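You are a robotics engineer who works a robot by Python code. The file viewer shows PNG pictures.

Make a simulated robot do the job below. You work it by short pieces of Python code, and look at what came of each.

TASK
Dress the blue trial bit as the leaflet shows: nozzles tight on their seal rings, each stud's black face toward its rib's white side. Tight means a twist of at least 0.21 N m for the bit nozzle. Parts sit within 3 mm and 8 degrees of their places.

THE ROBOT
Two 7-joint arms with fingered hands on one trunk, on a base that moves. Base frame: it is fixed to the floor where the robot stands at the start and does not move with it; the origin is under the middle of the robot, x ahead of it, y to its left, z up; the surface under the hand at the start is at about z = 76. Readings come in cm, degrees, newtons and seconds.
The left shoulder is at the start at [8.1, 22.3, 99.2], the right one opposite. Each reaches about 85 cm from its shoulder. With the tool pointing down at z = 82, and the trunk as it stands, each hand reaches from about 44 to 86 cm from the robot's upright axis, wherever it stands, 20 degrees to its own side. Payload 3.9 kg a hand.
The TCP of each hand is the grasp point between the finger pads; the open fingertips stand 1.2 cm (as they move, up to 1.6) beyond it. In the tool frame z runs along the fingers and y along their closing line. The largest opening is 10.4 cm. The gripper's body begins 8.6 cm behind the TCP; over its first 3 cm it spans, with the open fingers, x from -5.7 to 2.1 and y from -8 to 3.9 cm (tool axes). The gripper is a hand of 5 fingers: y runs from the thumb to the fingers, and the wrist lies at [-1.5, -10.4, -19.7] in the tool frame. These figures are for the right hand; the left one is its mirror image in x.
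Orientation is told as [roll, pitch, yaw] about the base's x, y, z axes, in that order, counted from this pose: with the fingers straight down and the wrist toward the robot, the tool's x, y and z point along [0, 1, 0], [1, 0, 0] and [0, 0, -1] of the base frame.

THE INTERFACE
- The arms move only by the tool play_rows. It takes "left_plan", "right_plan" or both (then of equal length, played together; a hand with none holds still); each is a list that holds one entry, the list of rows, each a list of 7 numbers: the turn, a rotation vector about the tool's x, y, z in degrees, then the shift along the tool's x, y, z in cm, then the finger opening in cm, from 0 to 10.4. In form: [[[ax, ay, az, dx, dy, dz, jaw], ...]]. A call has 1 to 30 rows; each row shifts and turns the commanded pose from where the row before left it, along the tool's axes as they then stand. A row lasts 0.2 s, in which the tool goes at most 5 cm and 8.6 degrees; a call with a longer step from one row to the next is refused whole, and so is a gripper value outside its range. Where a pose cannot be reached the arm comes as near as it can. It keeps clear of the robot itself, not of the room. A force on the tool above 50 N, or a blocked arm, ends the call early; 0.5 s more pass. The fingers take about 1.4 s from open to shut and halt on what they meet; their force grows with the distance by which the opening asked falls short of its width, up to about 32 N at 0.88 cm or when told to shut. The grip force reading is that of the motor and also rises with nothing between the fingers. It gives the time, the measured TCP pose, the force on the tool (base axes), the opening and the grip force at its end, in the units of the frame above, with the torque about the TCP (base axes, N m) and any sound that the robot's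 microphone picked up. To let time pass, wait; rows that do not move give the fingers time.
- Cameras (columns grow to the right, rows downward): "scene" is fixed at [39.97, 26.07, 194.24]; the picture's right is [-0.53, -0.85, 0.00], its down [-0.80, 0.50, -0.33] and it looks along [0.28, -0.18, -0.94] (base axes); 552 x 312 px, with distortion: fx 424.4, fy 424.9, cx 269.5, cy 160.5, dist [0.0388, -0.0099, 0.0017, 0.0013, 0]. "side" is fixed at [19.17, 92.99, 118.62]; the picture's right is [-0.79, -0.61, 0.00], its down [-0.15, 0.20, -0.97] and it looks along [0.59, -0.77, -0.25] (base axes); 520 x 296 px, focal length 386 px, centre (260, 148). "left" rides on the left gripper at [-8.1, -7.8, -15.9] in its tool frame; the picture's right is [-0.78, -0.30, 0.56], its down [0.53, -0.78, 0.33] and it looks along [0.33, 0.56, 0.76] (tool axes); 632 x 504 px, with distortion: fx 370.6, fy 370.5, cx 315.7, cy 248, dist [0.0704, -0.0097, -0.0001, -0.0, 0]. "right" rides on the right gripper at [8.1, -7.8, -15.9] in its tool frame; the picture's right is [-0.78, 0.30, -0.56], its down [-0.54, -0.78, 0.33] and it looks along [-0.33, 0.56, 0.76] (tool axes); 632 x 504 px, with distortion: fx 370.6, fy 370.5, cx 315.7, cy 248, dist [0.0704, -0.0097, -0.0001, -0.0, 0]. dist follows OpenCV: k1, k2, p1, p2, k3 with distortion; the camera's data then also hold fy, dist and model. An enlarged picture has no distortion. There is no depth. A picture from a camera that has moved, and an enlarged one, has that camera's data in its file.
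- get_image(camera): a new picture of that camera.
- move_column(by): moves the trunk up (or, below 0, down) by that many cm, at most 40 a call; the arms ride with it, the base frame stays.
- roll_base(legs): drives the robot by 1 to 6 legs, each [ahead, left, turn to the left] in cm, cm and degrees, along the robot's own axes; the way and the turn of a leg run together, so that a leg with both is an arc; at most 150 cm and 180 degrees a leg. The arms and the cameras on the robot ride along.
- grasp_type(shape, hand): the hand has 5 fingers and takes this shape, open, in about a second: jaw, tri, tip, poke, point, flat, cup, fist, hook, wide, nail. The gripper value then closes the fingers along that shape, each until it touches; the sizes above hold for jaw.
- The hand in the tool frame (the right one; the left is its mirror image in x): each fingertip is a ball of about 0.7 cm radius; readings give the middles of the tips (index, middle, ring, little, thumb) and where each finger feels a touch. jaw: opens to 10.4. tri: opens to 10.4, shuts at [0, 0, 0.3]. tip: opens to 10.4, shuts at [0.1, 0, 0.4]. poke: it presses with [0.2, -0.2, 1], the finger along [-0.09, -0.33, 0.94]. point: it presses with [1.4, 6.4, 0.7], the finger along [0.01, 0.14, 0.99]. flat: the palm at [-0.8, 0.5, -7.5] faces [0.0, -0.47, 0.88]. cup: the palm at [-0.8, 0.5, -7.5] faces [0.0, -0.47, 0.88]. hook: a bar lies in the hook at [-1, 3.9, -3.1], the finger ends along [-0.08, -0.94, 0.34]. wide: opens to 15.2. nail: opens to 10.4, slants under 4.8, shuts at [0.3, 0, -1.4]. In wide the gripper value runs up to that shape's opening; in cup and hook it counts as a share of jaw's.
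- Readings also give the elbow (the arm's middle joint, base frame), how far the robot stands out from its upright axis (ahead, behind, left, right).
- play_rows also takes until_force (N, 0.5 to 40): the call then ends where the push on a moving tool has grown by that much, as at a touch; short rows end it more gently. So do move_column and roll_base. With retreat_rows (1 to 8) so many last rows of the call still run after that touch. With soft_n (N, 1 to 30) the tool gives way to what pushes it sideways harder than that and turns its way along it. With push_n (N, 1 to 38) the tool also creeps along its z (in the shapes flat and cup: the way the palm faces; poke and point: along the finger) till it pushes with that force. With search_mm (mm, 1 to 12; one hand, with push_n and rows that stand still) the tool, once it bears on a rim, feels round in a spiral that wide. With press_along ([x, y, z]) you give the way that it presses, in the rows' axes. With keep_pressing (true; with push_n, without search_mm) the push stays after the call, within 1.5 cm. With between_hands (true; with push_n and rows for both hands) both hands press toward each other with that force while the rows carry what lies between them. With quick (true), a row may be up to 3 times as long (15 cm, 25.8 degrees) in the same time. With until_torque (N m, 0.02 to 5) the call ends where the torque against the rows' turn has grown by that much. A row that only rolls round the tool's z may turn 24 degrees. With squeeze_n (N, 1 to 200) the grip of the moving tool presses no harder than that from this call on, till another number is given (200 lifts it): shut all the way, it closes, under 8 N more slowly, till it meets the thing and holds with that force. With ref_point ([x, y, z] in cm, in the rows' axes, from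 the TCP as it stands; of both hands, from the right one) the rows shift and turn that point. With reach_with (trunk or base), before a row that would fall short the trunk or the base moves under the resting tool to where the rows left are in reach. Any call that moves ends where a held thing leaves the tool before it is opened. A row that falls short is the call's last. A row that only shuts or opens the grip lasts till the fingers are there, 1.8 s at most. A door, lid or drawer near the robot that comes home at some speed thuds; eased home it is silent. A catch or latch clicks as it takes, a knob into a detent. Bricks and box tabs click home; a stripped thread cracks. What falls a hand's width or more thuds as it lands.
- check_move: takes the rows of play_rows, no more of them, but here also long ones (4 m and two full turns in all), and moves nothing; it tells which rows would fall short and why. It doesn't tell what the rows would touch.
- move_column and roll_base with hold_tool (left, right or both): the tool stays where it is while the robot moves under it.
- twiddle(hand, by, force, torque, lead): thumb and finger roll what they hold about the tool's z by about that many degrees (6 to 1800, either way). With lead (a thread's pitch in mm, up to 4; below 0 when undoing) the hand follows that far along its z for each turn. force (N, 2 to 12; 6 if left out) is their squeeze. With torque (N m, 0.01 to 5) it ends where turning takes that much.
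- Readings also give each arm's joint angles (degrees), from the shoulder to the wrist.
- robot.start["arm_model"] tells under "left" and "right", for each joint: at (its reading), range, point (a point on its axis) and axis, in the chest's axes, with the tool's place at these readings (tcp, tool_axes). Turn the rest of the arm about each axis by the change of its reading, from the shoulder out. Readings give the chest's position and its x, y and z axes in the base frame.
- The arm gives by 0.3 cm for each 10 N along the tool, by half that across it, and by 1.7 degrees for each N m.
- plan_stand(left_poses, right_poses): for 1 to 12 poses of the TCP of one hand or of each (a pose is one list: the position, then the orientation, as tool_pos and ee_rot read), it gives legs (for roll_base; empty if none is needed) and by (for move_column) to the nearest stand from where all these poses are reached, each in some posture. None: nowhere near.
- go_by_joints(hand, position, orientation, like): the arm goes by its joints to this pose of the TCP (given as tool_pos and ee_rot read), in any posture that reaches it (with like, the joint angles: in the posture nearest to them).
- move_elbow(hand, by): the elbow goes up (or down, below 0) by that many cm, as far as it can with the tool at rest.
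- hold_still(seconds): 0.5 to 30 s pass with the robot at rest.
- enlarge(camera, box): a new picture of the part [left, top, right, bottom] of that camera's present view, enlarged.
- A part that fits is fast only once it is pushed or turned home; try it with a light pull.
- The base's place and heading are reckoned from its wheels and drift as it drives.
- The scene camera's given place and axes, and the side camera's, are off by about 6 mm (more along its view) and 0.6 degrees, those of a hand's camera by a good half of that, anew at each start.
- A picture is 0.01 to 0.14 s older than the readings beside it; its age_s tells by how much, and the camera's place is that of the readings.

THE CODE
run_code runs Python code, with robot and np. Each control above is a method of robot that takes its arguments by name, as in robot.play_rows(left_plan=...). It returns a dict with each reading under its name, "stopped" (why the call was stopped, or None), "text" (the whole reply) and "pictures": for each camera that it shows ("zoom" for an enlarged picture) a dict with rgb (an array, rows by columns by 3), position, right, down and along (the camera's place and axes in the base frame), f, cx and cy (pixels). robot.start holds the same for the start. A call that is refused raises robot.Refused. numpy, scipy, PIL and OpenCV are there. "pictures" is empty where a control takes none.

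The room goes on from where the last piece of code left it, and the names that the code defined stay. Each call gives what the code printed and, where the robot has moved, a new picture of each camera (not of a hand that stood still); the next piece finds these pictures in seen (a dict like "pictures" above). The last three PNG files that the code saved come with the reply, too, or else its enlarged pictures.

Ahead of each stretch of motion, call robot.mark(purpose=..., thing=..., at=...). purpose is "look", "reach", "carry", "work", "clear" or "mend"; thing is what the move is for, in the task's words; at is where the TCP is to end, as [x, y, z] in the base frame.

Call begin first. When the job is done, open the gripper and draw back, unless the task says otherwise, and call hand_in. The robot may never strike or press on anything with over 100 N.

Request:
begin()

```text
The code runs in /workdir/runs/start0.
clock: 0.0
left_tool_pos: [53.73, 27.94, 120.14]
left_ee_rot: [0.0, 0.1, 0.0]
left_force: [-0.1, 0.7, 0.2]
left_ft_torque: [0.03, -0.03, -0.01]
left_opening: 10.38
left_grip_force: 0.0
left_shape: jaw
left_fingertips: [[-0.56, 5.84, 0.39], [1.09, 5.9, 0.37], [2.76, 5.94, 0.04], [4.27, 5.71, -1.92], [0.02, -5.87, 0.22]]
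left_joint angles: [137.4, 37.1, -58.9, 69.5, 75.8, -115.4, 28.3]
left_elbow: [30.4, 40.87, 114.75]
right_tool_pos: [55.19, -20.88, 120.28]
right_ee_rot: [0.1, 0.1, 0.0]
right_force: [0.3, 0.2, 0.5]
right_ft_torque: [0.02, 0.01, 0.02]
right_opening: 10.37
right_grip_force: 0.1
right_shape: jaw
right_fingertips: [[0.64, 5.8, 0.34], [-1.06, 5.88, 0.43], [-2.79, 5.91, 0.05], [-4.25, 5.77, -1.92], [0.01, -5.92, 0.17]]
right_joint angles: [137.6, 28.6, -60.2, 67.0, -105.1, 114.0, -145.7]
right_elbow: [32.34, -36.5, 116.23]
trunk travel left (down, up): [-12.5, 26.6]
robot x, y, heading: [-0.17, 0.13, 0.2]
stands out: [62.8, 43.9, 48.5, 44.3]
chest position: [4.45, 0.12, 100.15]
chest axes: [[0.9679, -0.0001, -0.2514], [0.0, 1.0, -0.0003], [0.2514, 0.0003, 0.9679]]
at 0 s; pictures: scene, right, left, side
```

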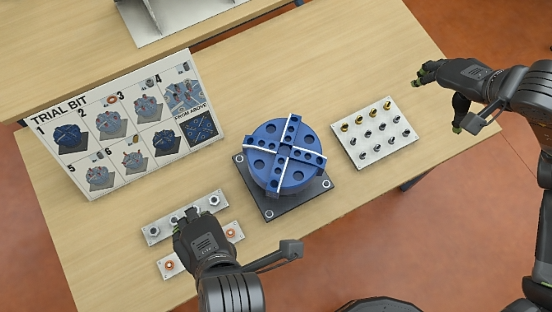

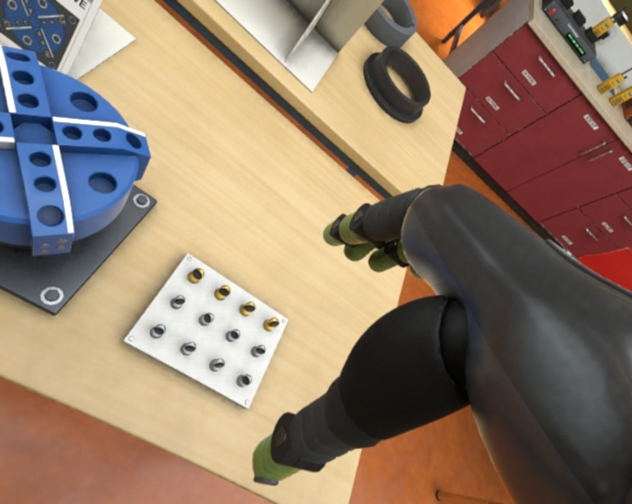

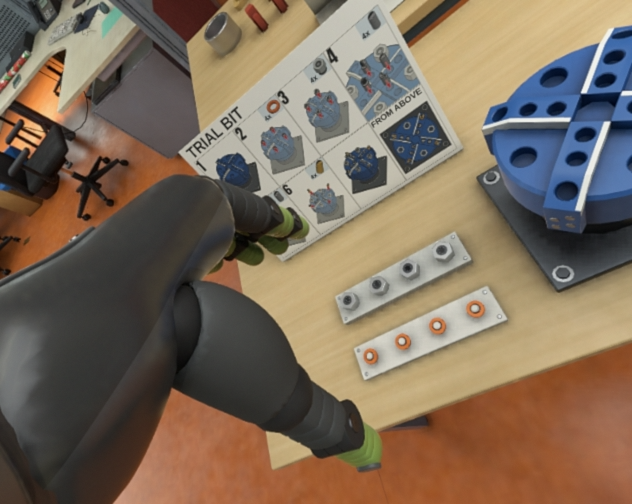

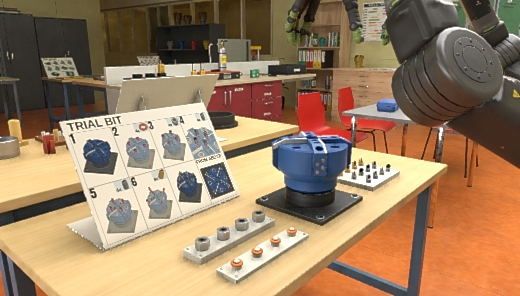

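```python
from PIL import Image
import cv2, os
print(os.getcwd())
print(robot.start.keys())
print({k:{kk:(vv if kk!='rgb' else vv.shape) for kk,vv in v.items()} for k,v in robot.start['pictures'].items()})
r=robot.enlarge(camera='side',box=[55,95,245,255])
print(r.keys()); print(r['text'])
print({kk:(vv if kk!='rgb' else vv.shape) for kk,vv in r['pictures']['zoom'].items()})
r=robot.enlarge(camera='left',box=[290,0,470,190])
r=robot.enlarge(camera='scene',box=[20,40,230,210])
```

```text
/workdir/runs/start0
dict_keys(['stopped', 'text', 'clock', 'left_tool_pos', 'left_ee_rot', 'left_force', 'left_ft_torque', 'left_opening', 'left_grip_force', 'left_shape', 'left_fingertips', 'left_joint angles', 'left_elbow', 'right_tool_pos', 'right_ee_rot', 'right_force', 'right_ft_torque', 'right_opening', 'right_grip_force', 'right_shape', 'right_fingertips', 'right_joint angles', 'right_elbow', 'trunk travel left (down, up)', 'robot x, y, heading', 'stands out', 'chest position', 'chest axes', 'pictures', 'arm_model'])
{'scene': {'position': array([ 39.97,  26.07, 194.24]), 'right': array([-0.5306, -0.8476,  0.    ]), 'down': array([-0.8001,  0.5008, -0.3302]), 'along': array([ 0.2799, -0.1752, -0.9439]), 'f': 424.4, 'cx': 269.5, 'cy': 160.5, 'fy': 424.9, 'dist': array([ 0.0388, -0.0099,  0.0017,  0.0013,  0.    ]), 'model': 'radial', 'age_s': 0.102, 'rgb': (312, 552, 3)}, 'right': {'position': array([ 47.3 , -12.74, 136.14]), 'right': array([ 0.2981, -0.7755,  0.5566]), 'down': array([-0.7774, -0.5356, -0.3299]), 'along': array([ 0.5539, -0.3343, -0.7625]), 'f': 370.6, 'cx': 315.7, 'cy': 248.0, 'fy': 370.5, 'dist': array([ 0.0704, -0.0097, -0.0001, -0.    ,  0.    ]), 'model': 'radial', 'age_s': 0.098, 'rgb': (504, 632, 3)}, 'left': {'position': array([ 45.76,  19.83, 136.  ]), 'right':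 array([-0.2956, -0.7763, -0.5567]), 'down': array([-0.7778,  0.5339, -0.3315]), 'along': array([ 0.5546,  0.3349, -0.7617]), 'f': 370.6, 'cx': 315.7, 'cy': 248.0, 'fy': 370.5, 'dist': array([ 0.0704, -0.0097, -0.0001, -0.    ,  0.    ]), 'model': 'radial', 'age_s': 0.085, 'rgb': (504, 632, 3)}, 'side': {'position': array([ 19.17,  92.99, 118.62]), 'right': array([-0.7922, -0.6102,  0.    ]), 'down': array([-0.1521,  0.1974, -0.9684]), 'along': array([ 0.5909, -0.7672, -0.2492]), 'f': 385.8, 'cx': 260.0, 'cy': 148.0, 'age_s': 0.084, 'rgb': (296, 520, 3)}}
dict_keys(['stopped', 'text', '1.85 times; it has an f, cx and cy of its own', 'pictures'])
1.85 times; it has an f, cx and cy of its own
{'position': array([ 19.17,  92.99, 118.62]), 'right': array([-0.7922, -0.6102,  0.    ]), 'down': array([-0.1521,  0.1974, -0.9684]), 'along': array([ 0.5909, -0.7672, -0.2492]), 'f': 713.8, 'cx': 463.5, 'cy': 98.1, 'age_s': 0.084, 'rgb': (296, 520, 3)}
at 0 s; pictures: 002_zoom.png, 003_zoom.png, 004_zoom.png
```

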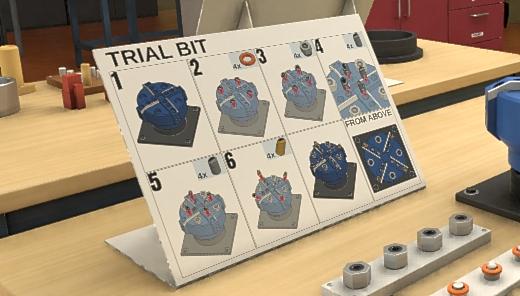

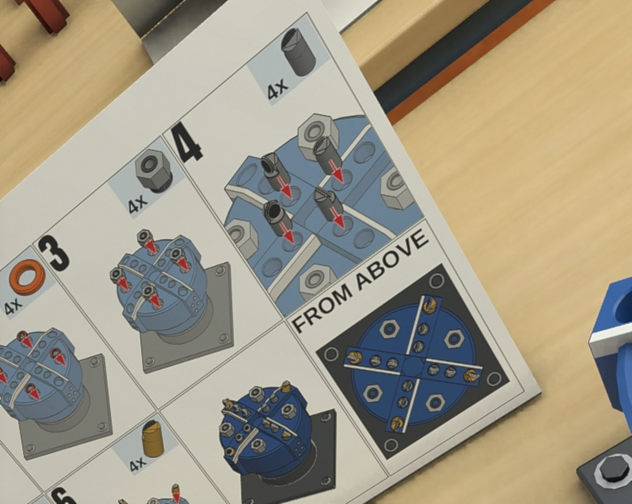

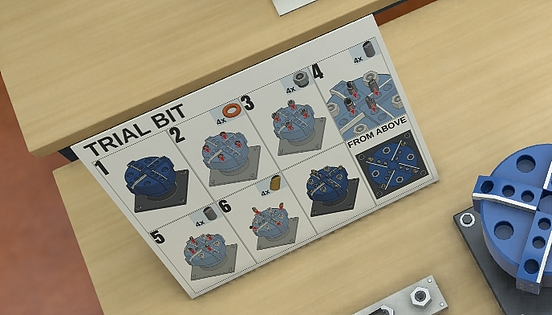

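```python
r=robot.enlarge(camera='left',box=[375,85,465,175])
r=robot.enlarge(camera='left',box=[340,30,430,120])
r=robot.enlarge(camera='left',box=[295,135,395,225])
```

```text
at 0 s; pictures: 005_zoom.png, 006_zoom.png, 007_zoom.png
```

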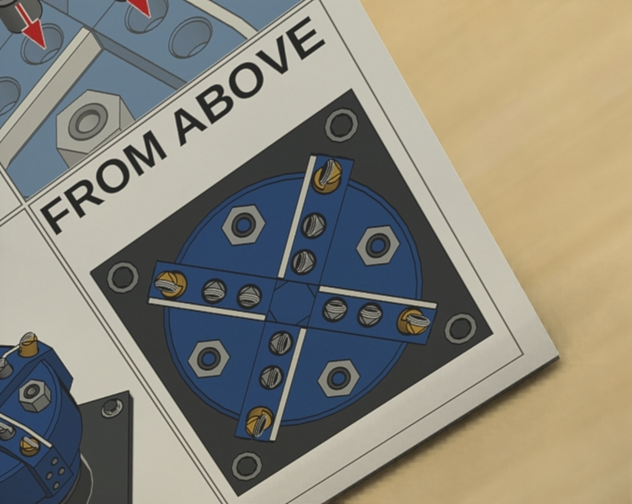

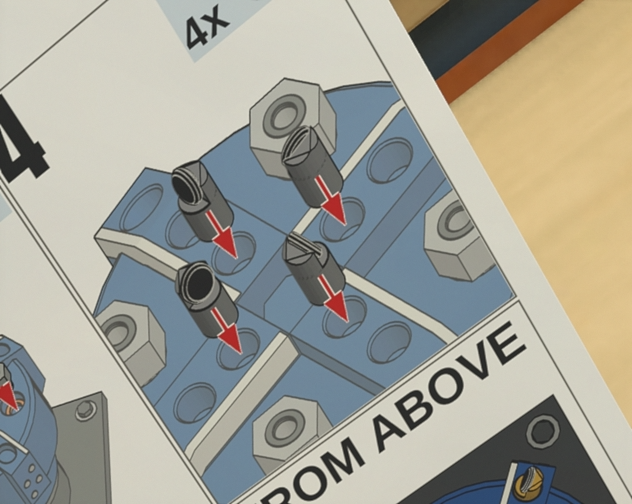

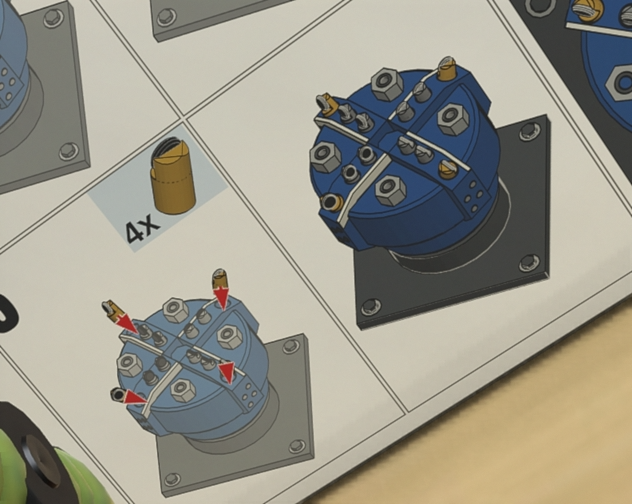

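```python
r=robot.enlarge(camera='side',box=[90,170,180,240])
r=robot.enlarge(camera='side',box=[115,110,200,175])
r=robot.enlarge(camera='scene',box=[70,140,165,200])
```

```text
at 0 s; pictures: 008_zoom.png, 009_zoom.png, 010_zoom.png
```

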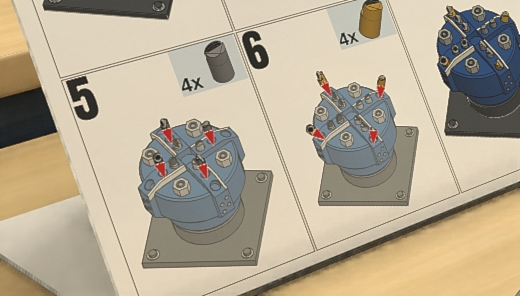

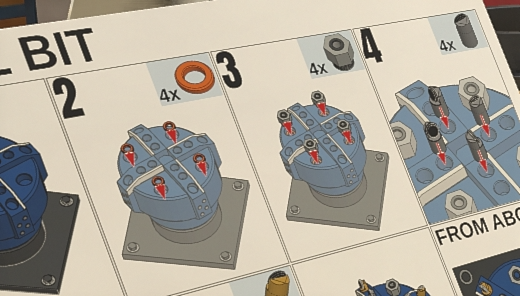

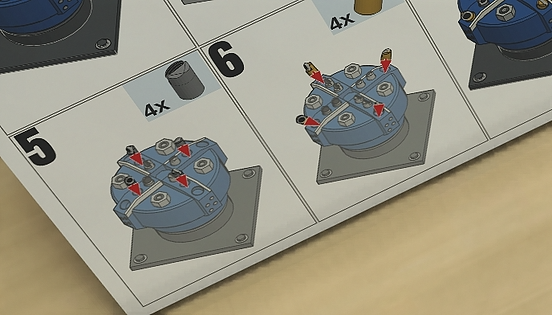

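```python
r=robot.enlarge(camera='right',box=[120,250,290,410])
r=robot.enlarge(camera='left',box=[330,225,515,385])
r=robot.enlarge(camera='scene',box=[225,105,340,225])
```

```text
at 0 s; pictures: 011_zoom.png, 012_zoom.png, 013_zoom.png
```

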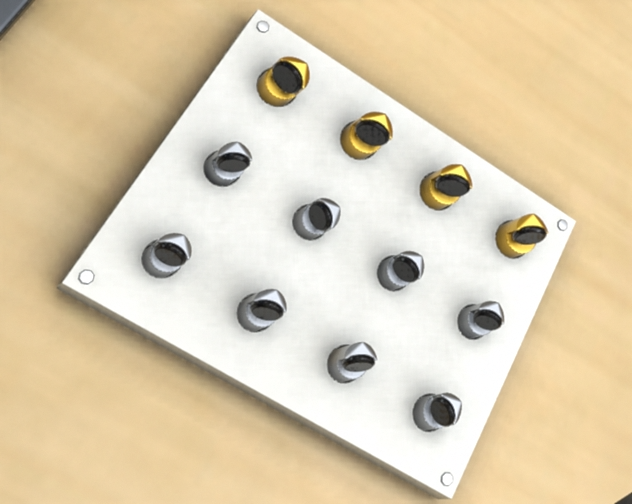

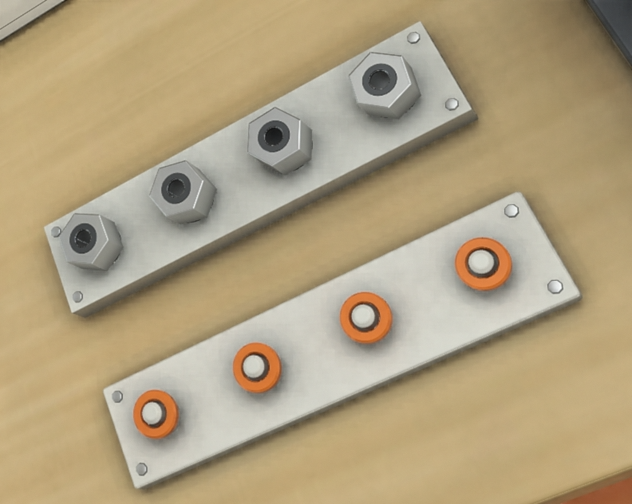

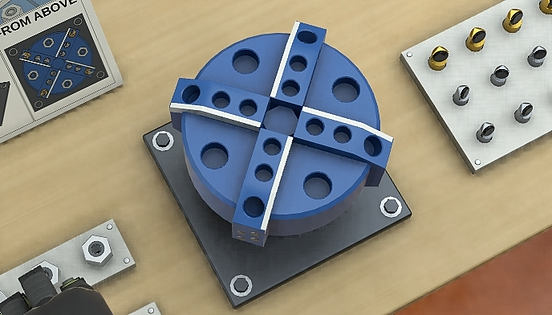

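```python
r=robot.enlarge(camera='side',box=[265,125,360,185])
r=robot.enlarge(camera='side',box=[330,150,410,195])
r=robot.enlarge(camera='side',box=[180,205,310,285])
```

```text
at 0 s; pictures: 014_zoom.png, 015_zoom.png, 016_zoom.png
```

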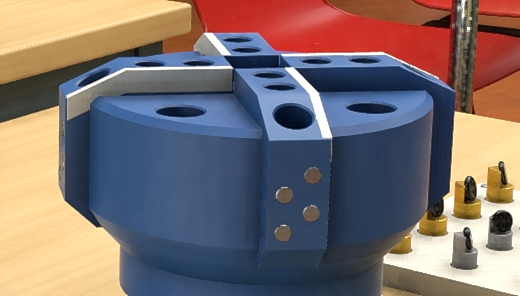

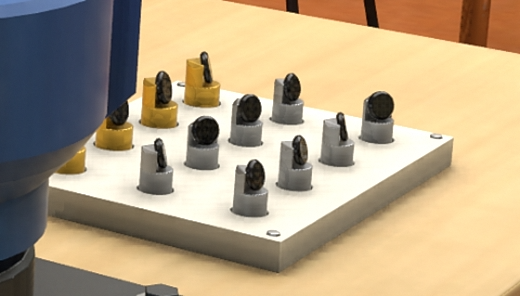

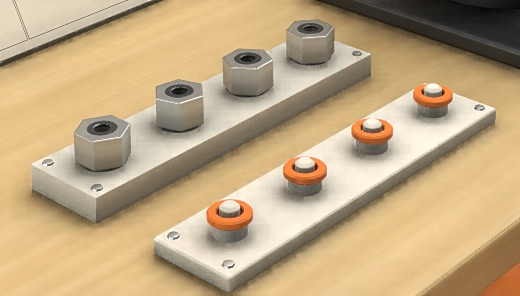

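```python
r=robot.enlarge(camera='right',box=[0,40,170,260])
r=robot.enlarge(camera='left',box=[470,20,632,240])
r=robot.enlarge(camera='scene',box=[328,92,424,172])
```

```text
at 0 s; pictures: 017_zoom.png, 018_zoom.png, 019_zoom.png
```

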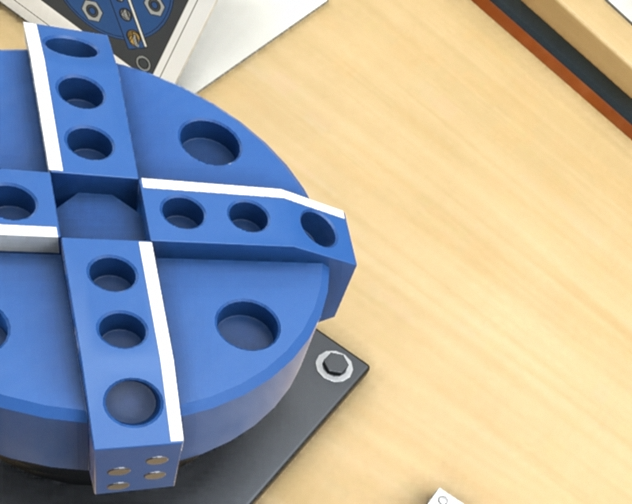

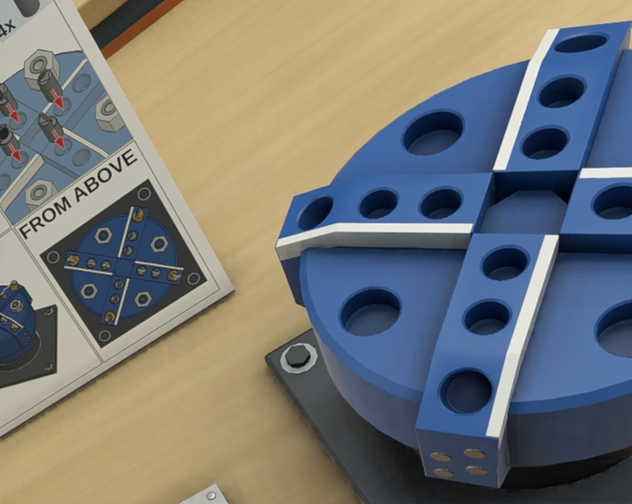

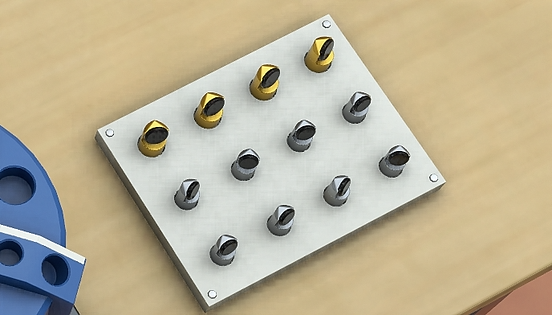

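```python
import time, pickle
from scipy.spatial.transform import Rotation as Rot
from scipy.optimize import least_squares
np.set_printoptions(precision=3,suppress=True,linewidth=160)
SZ={'scene':(552,312),'side':(520,296),'left':(632,504),'right':(632,504)}
F0={'scene':424.4,'side':385.8,'left':370.6,'right':370.6}
def zoom(cam,box):
    return robot.enlarge(camera=cam,box=[float(b) for b in box])['pictures']['zoom']
def mosaic(cam,box,s=6):
    W,H=SZ[cam]; tw,th=W/s,H/s
    l,t,r,b=box
    nx=max(1,int(np.ceil((r-l-tw)/(tw*0.85)))+1); ny=max(1,int(np.ceil((b-t-th)/(th*0.85)))+1)
    xs=np.linspace(l,max(l,r-tw),nx); ys=np.linspace(t,max(t,b-th),ny)
    tiles=[]
    for y in ys:
        for x in xs:
            x0=min(max(0,x),W-tw); y0=min(max(0,y),H-th)
            tiles.append(zoom(cam,[x0,y0,x0+tw,y0+th]))
    f=F0[cam]*s
    u0=min(-p['cx']/p['f']*f for p in tiles); u1=max((W-p['cx'])/p['f']*f for p in tiles)
    v0=min(-p['cy']/p['f']*f for p in tiles); v1=max((H-p['cy'])/p['f']*f for p in tiles)
    cx,cy=-np.floor(u0),-np.floor(v0); w,h=int(u1+cx),int(v1+cy)
    acc=np.zeros((h,w,3),np.float32); wt=np.zeros((h,w),np.float32)
    yy,xx=np.mgrid[0:H,0:W]; wm=(np.minimum(np.minimum(xx,W-1-xx),np.minimum(yy,H-1-yy))).astype(np.float32)+0.01
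    for p in tiles:
        k=f/p['f']
        # pixel-centre coords: u_true = index+0.5
        M=np.array([[k,0,(0.5-p['cx'])*k+cx-0.5],[0,k,(0.5-p['cy'])*k+cy-0.5]])
        ww=cv2.warpAffine(wm,M,(w,h))
        acc+=cv2.warpAffine(p['rgb'].astype(np.float32),M,(w,h),flags=cv2.INTER_CUBIC,borderMode=cv2.BORDER_REPLICATE)*ww[...,None]; wt+=ww
    img=np.clip(acc/np.maximum(wt,1e-6)[...,None],0,255).astype(np.uint8)
    p=dict(tiles[0]); p.update(rgb=img,f=f,cx=cx,cy=cy,cam=cam)
    return p
def show(p,name,box=None,k=1.0,grid=50):
    img=p['rgb'] if isinstance(p,dict) else p
    if box is None: box=[0,0,img.shape[1],img.shape[0]]
    l,t,r,b=[int(x) for x in box]; l=max(l,0); t=max(t,0)
    im=cv2.resize(img[t:b,l:r],None,fx=k,fy=k,interpolation=cv2.INTER_CUBIC).copy()
    if grid:
        for x in range((l//grid+1)*grid,r,grid):
            X=int((x-l)*k); cv2.line(im,(X,0),(X,6),(255,0,0),1); cv2.putText(im,str(x),(X-12,17),0,0.35,(255,0,0),1)
        for y in range((t//grid+1)*grid,b,grid):
            Y=int((y-t)*k); cv2.line(im,(0,Y),(6,Y),(255,0,0),1); cv2.putText(im,str(y),(8,Y+4),0,0.35,(255,0,0),1)
    Image.fromarray(im).save(name+'.png')
t0=time.time()
M={}
M['sc_bit']=mosaic('scene',[228,108,338,226])
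M['sc_st']=mosaic('scene',[328,92,424,174])
M['sc_rk']=mosaic('scene',[136,184,250,284])
M['sd_bit']=mosaic('side',[252,126,368,228])
M['sd_st']=mosaic('side',[330,150,410,195])
M['sd_rk']=mosaic('side',[180,205,312,286])
M['r_bit']=mosaic('right',[0,40,165,318])
M['r_st']=mosaic('right',[120,250,292,410])
M['l_bit']=mosaic('left',[470,20,632,295])
M['l_rk']=mosaic('left',[330,228,512,384])
print(time.time()-t0,{k:v['rgb'].shape for k,v in M.items()})
for k in ['sc_bit','r_bit','l_bit']: show(M[k],k,grid=100)
```

```text
54.231090784072876 {'sc_bit': (706, 659, 3), 'sc_st': (489, 571, 3), 'sc_rk': (597, 682, 3), 'sd_bit': (613, 697, 3), 'sd_st': (296, 521, 3), 'sd_rk': (487, 791, 3), 'r_bit': (1626, 964, 3), 'r_st': (949, 1020, 3), 'l_bit': (1602, 950, 3), 'l_rk': (929, 1080, 3)}
at 0 s; pictures: sc_bit.png, r_bit.png, l_bit.png
```

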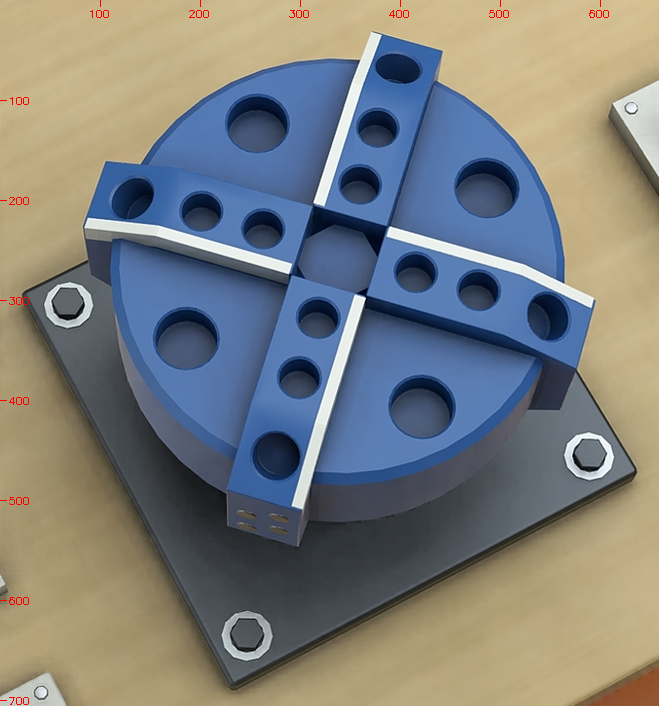

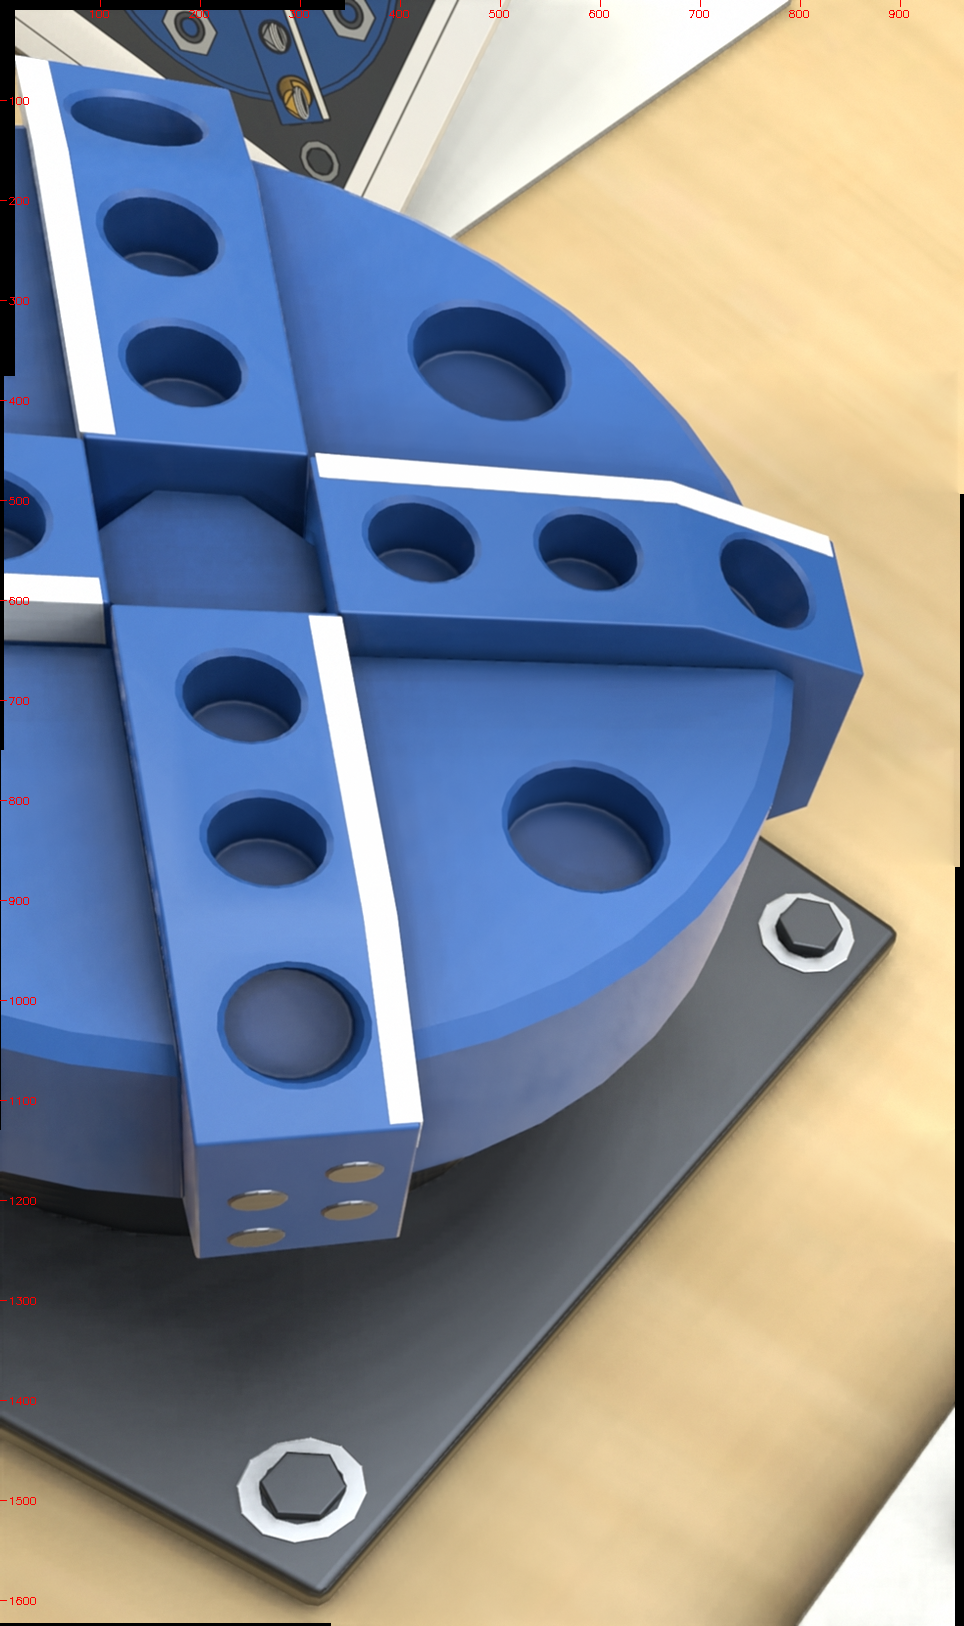

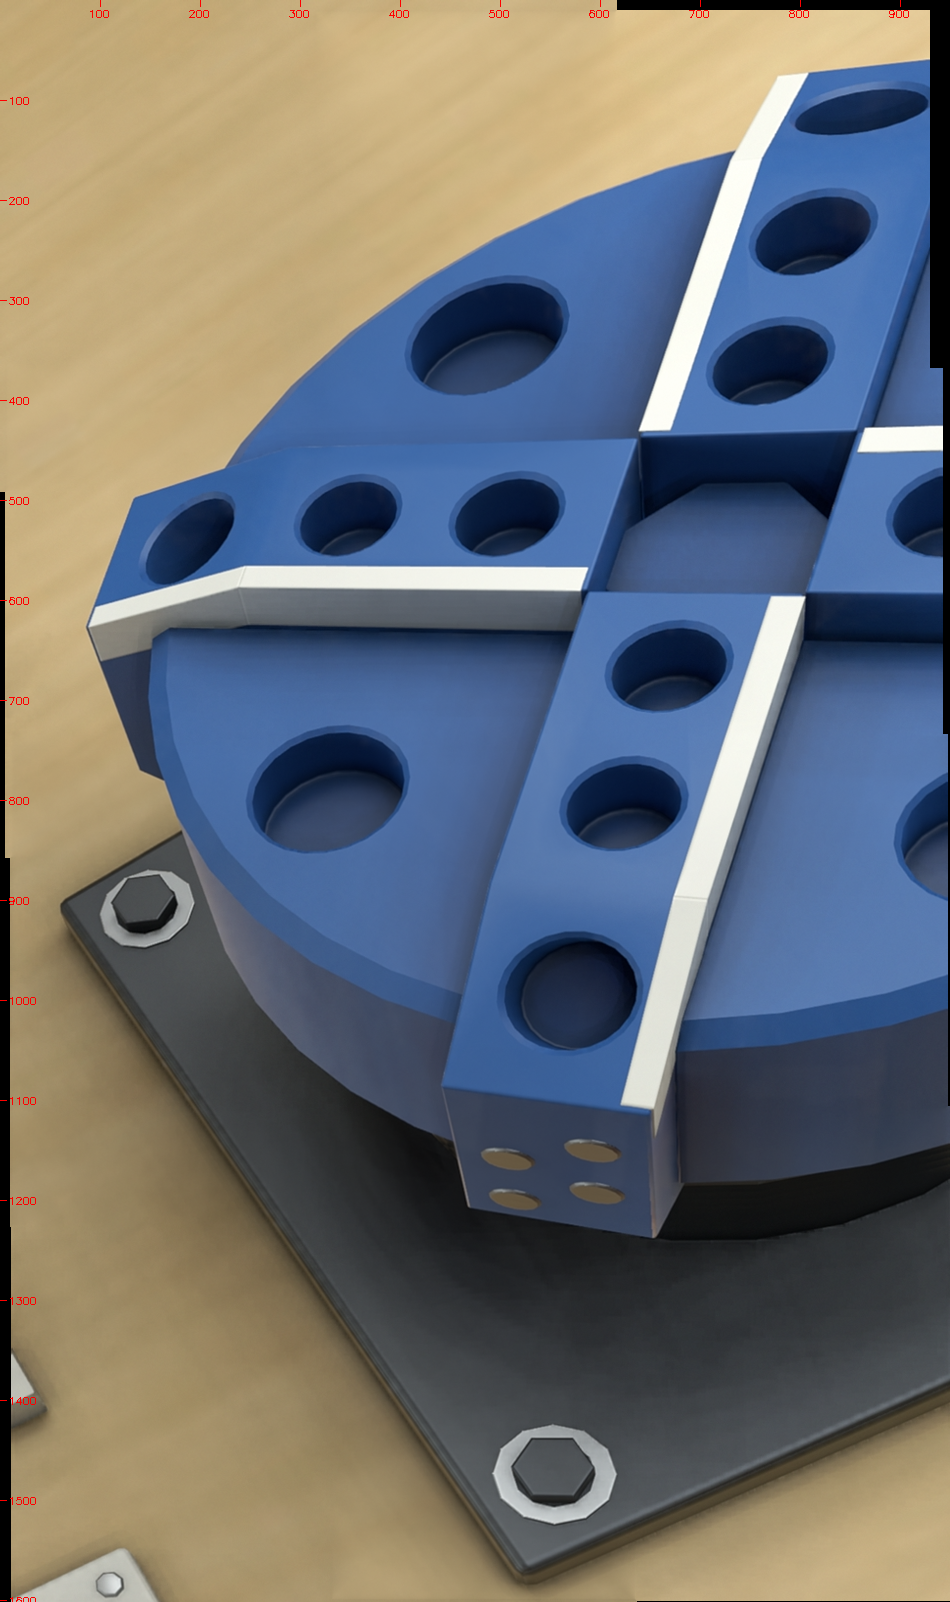

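```python
for k in ['sd_bit','r_st','l_rk']: show(M[k],k,grid=100)
```

```text
at 0 s; pictures: sd_bit.png, r_st.png, l_rk.png
```

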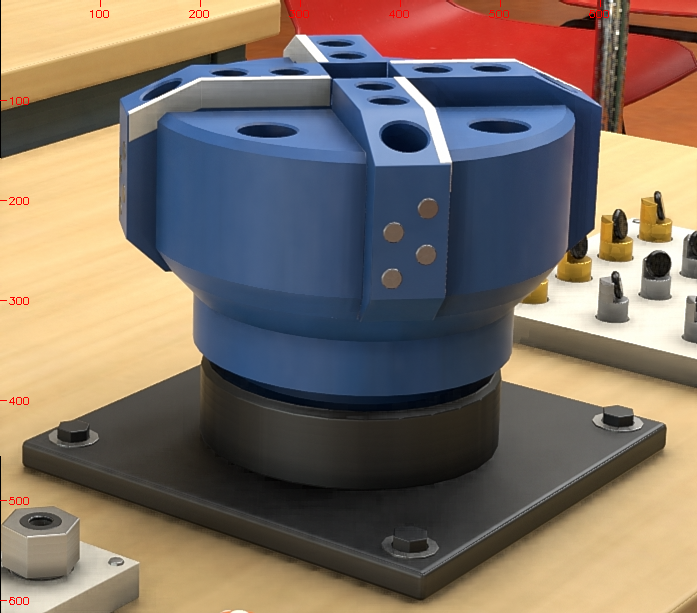

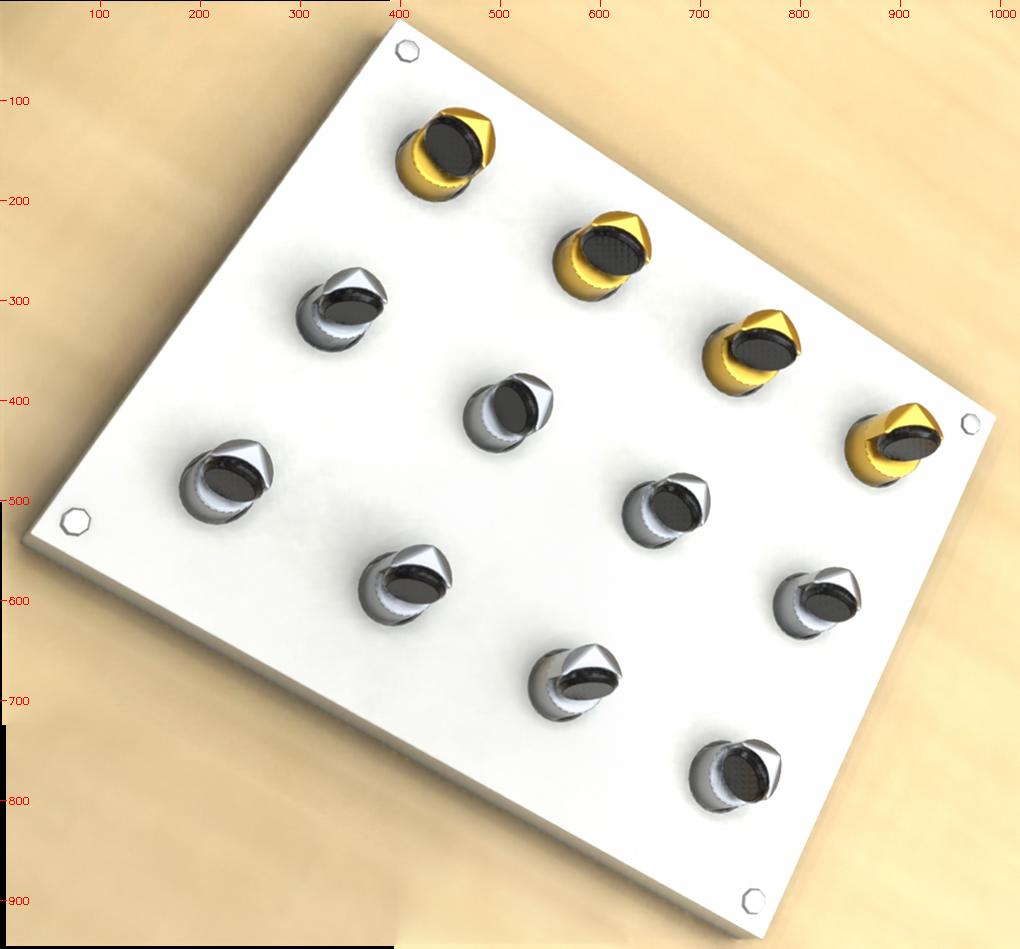

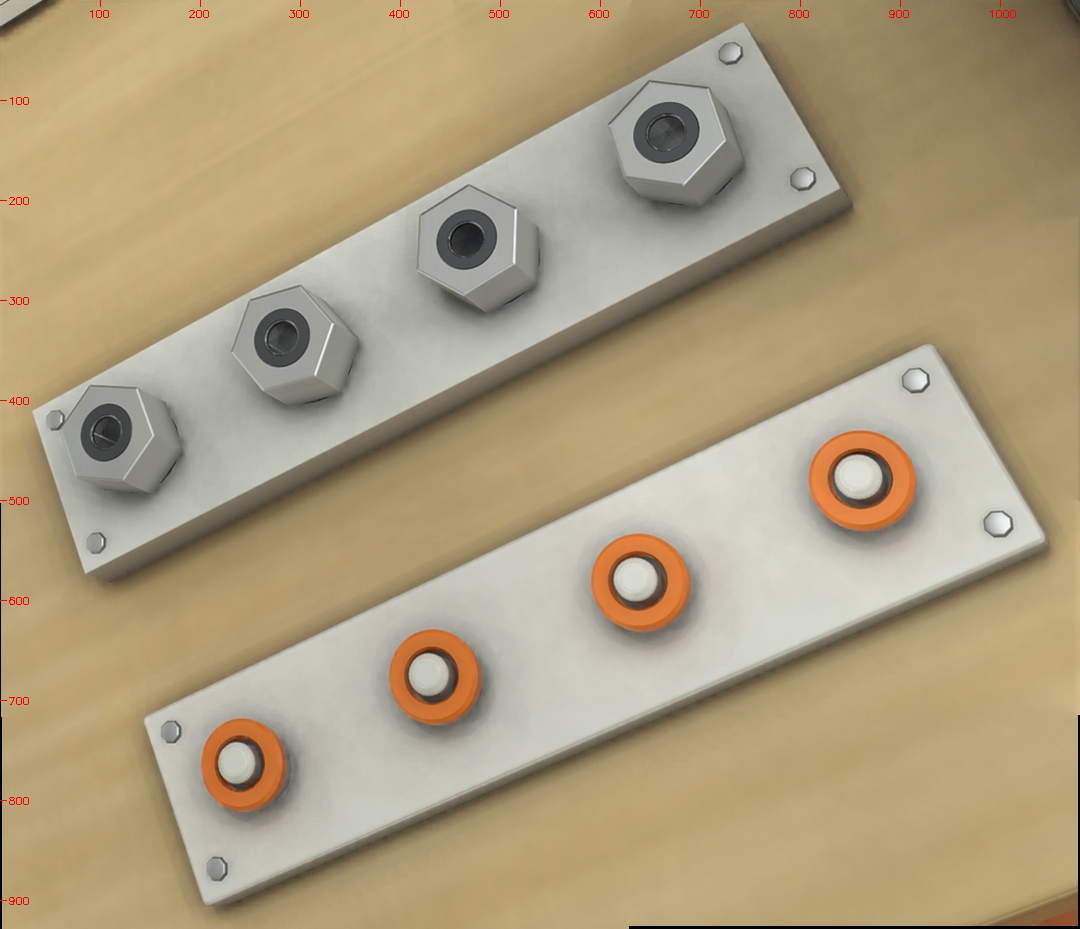

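```python
show(M['sc_st'],'sc_st',k=2,grid=50)
show(M['sd_st'],'sd_st',k=2,grid=50)
show(M['sd_rk'],'sd_rk',k=1.5,grid=50)
```

```text
at 0 s; pictures: sc_st.png, sd_st.png, sd_rk.png
```

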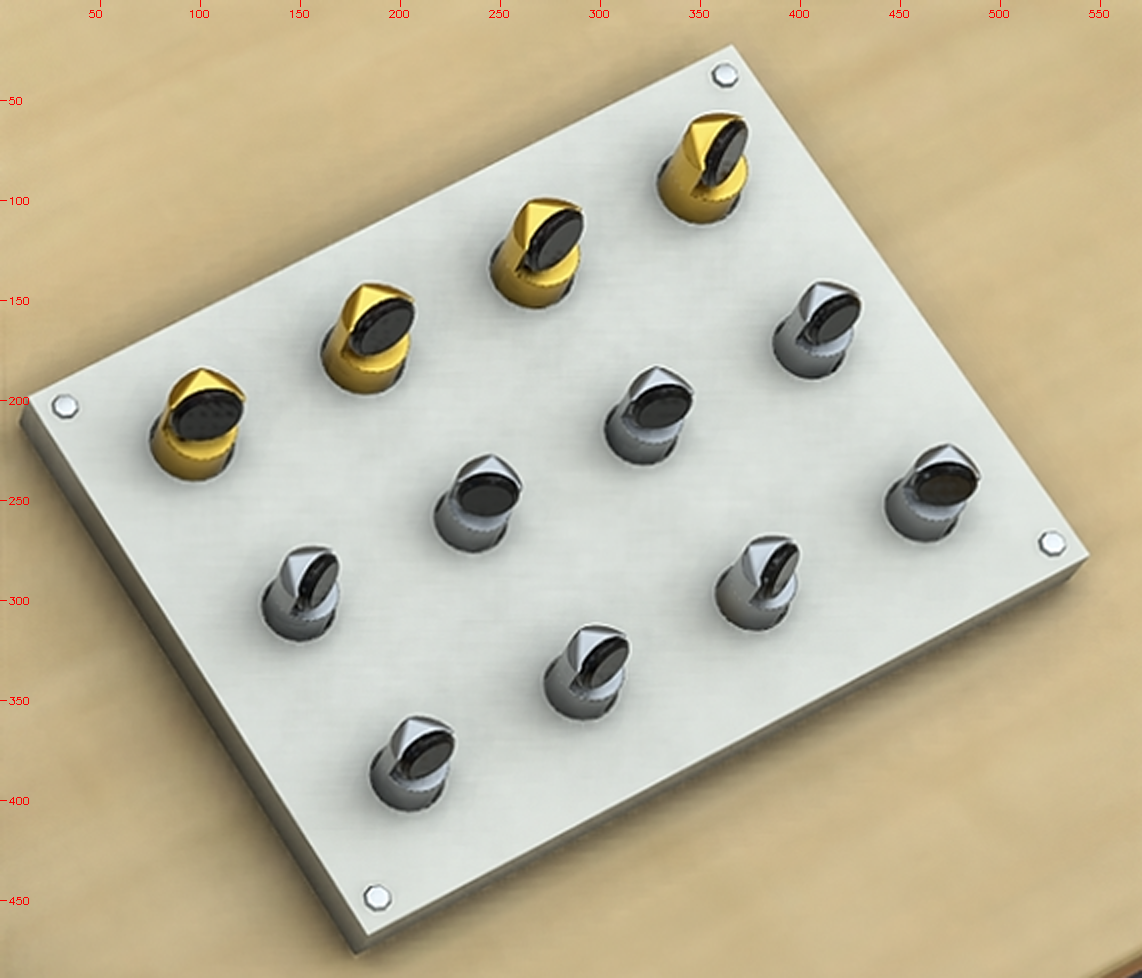

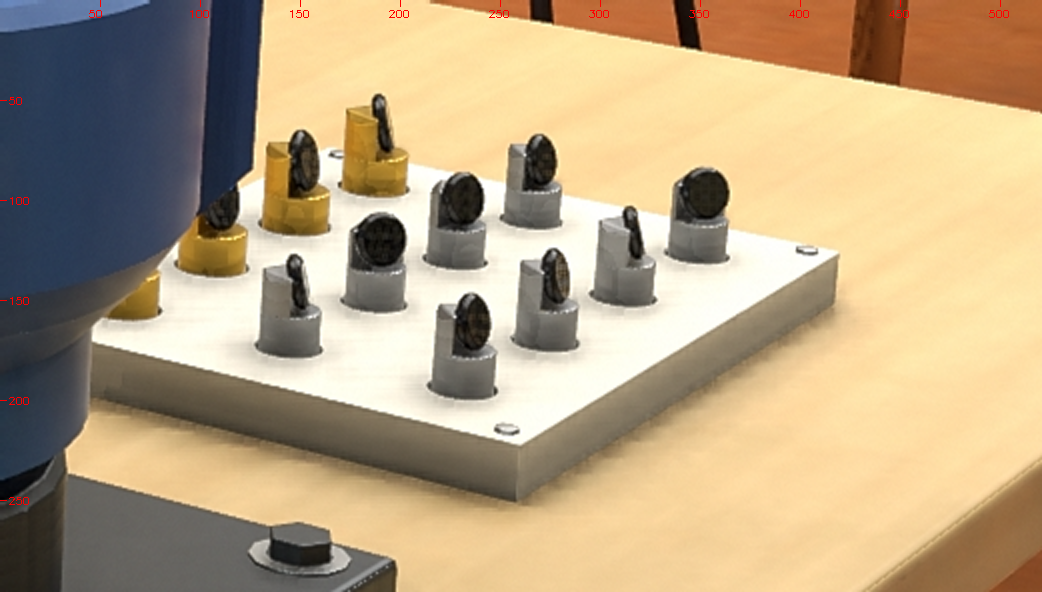

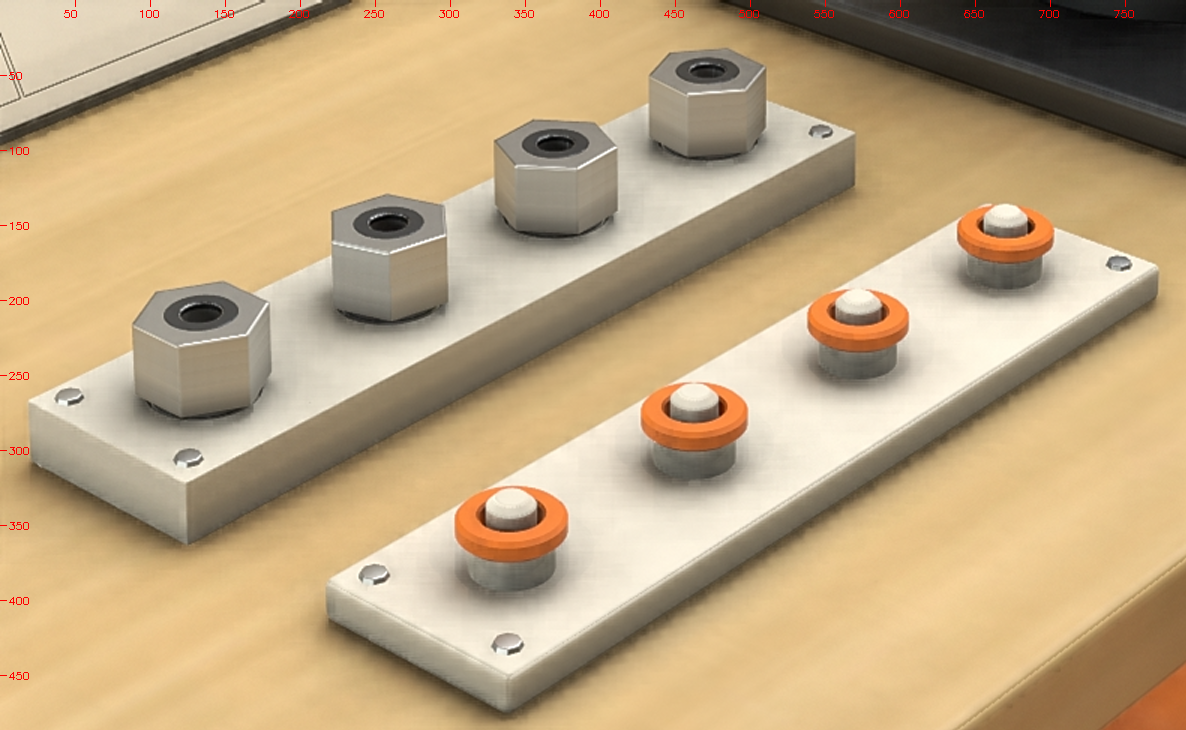

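```python
show(M['sc_rk'],'sc_rk',k=1.5,grid=50)
import pprint
pprint.pprint(robot.start['arm_model'])
import inspect
print([m for m in dir(robot) if not m.startswith('_')])
```

```text
{'left': {'at': [137.37, 37.11, -58.87, 69.5, 75.82, -115.36, 28.3],
          'axis': [[0.0001, -1.0, -0.0003],
                   [-0.7376, -0.0003, 0.6752],
                   [-0.5385, -0.6032, -0.5884],
                   [0.842, -0.4122, -0.348],
                   [-0.158, 0.4284, -0.8897],
                   [-0.2938, -0.8806, -0.3718],
                   [-0.7842, -0.0003, 0.6205]],
          'point': [[3.72, 15.32, 0.02],
                    [3.72, 22.27, 0.02],
                    [9.01, 28.2, 5.8],
                    [21.29, 40.67, 20.76],
                    [23.85, 38.13, 29.96],
                    [27.1, 29.32, 48.25],
                    [31.41, 29.32, 44.84]],
          'range': [[-66.0, 170.0],
                    [-23.0, 147.0],
                    [-147.0, 147.0],
                    [2.0, 144.0],
                    [-164.0, 164.0],
                    [-115.0, 115.0],
                    [-172.0, 172.0]],
          'slides': [False, False, False, False, False, False, False],
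          'tcp': [42.19, 27.83, 31.81],
          'tool_axes': [[-0.0004, 1.0, 0.0],
                        [0.9675, 0.0004, 0.2528],
                        [0.2528, 0.0001, -0.9675]]},
 'right': {'at': [137.6, 28.6, -60.2, 66.98, -105.05, 114.05, -145.75],
           'axis': [[0.0001, -1.0, -0.0003],
                    [0.7403, 0.0003, -0.6723],
                    [0.5903, -0.4789, 0.6498],
                    [-0.8023, -0.4366, 0.4071],
                    [0.1492, 0.5137, 0.8449],
                    [-0.3498, 0.8266, -0.4408],
                    [0.7838, 0.0005, -0.621]],
           'point': [[3.72, -15.39, 0.01],
                     [3.72, -22.34, 0.01],
                     [9.52, -27.04, 6.39],
                     [22.88, -36.5, 22.58],
                     [25.48, -33.01, 31.45],
                     [28.55, -22.45, 48.82],
                     [32.86, -22.44, 45.41]],
           'range': [[-66.0, 170.0],
                     [-23.0, 147.0],
                     [-147.0, 147.0],
                     [2.0, 144.0],
                     [-164.0, 164.0],
                     [-115.0, 115.0],
                     [-172.0, 172.0]],
           'slides': [False, False, False, False, False, False, False],
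           'tcp': [43.63, -20.93, 32.37],
           'tool_axes': [[-0.0004, 1.0, 0.0004],
                         [0.9677, 0.0003, 0.2523],
                         [0.2523, 0.0005, -0.9677]]}}
['Refused', 'start']
at 0 s; pictures: sc_rk.png
```

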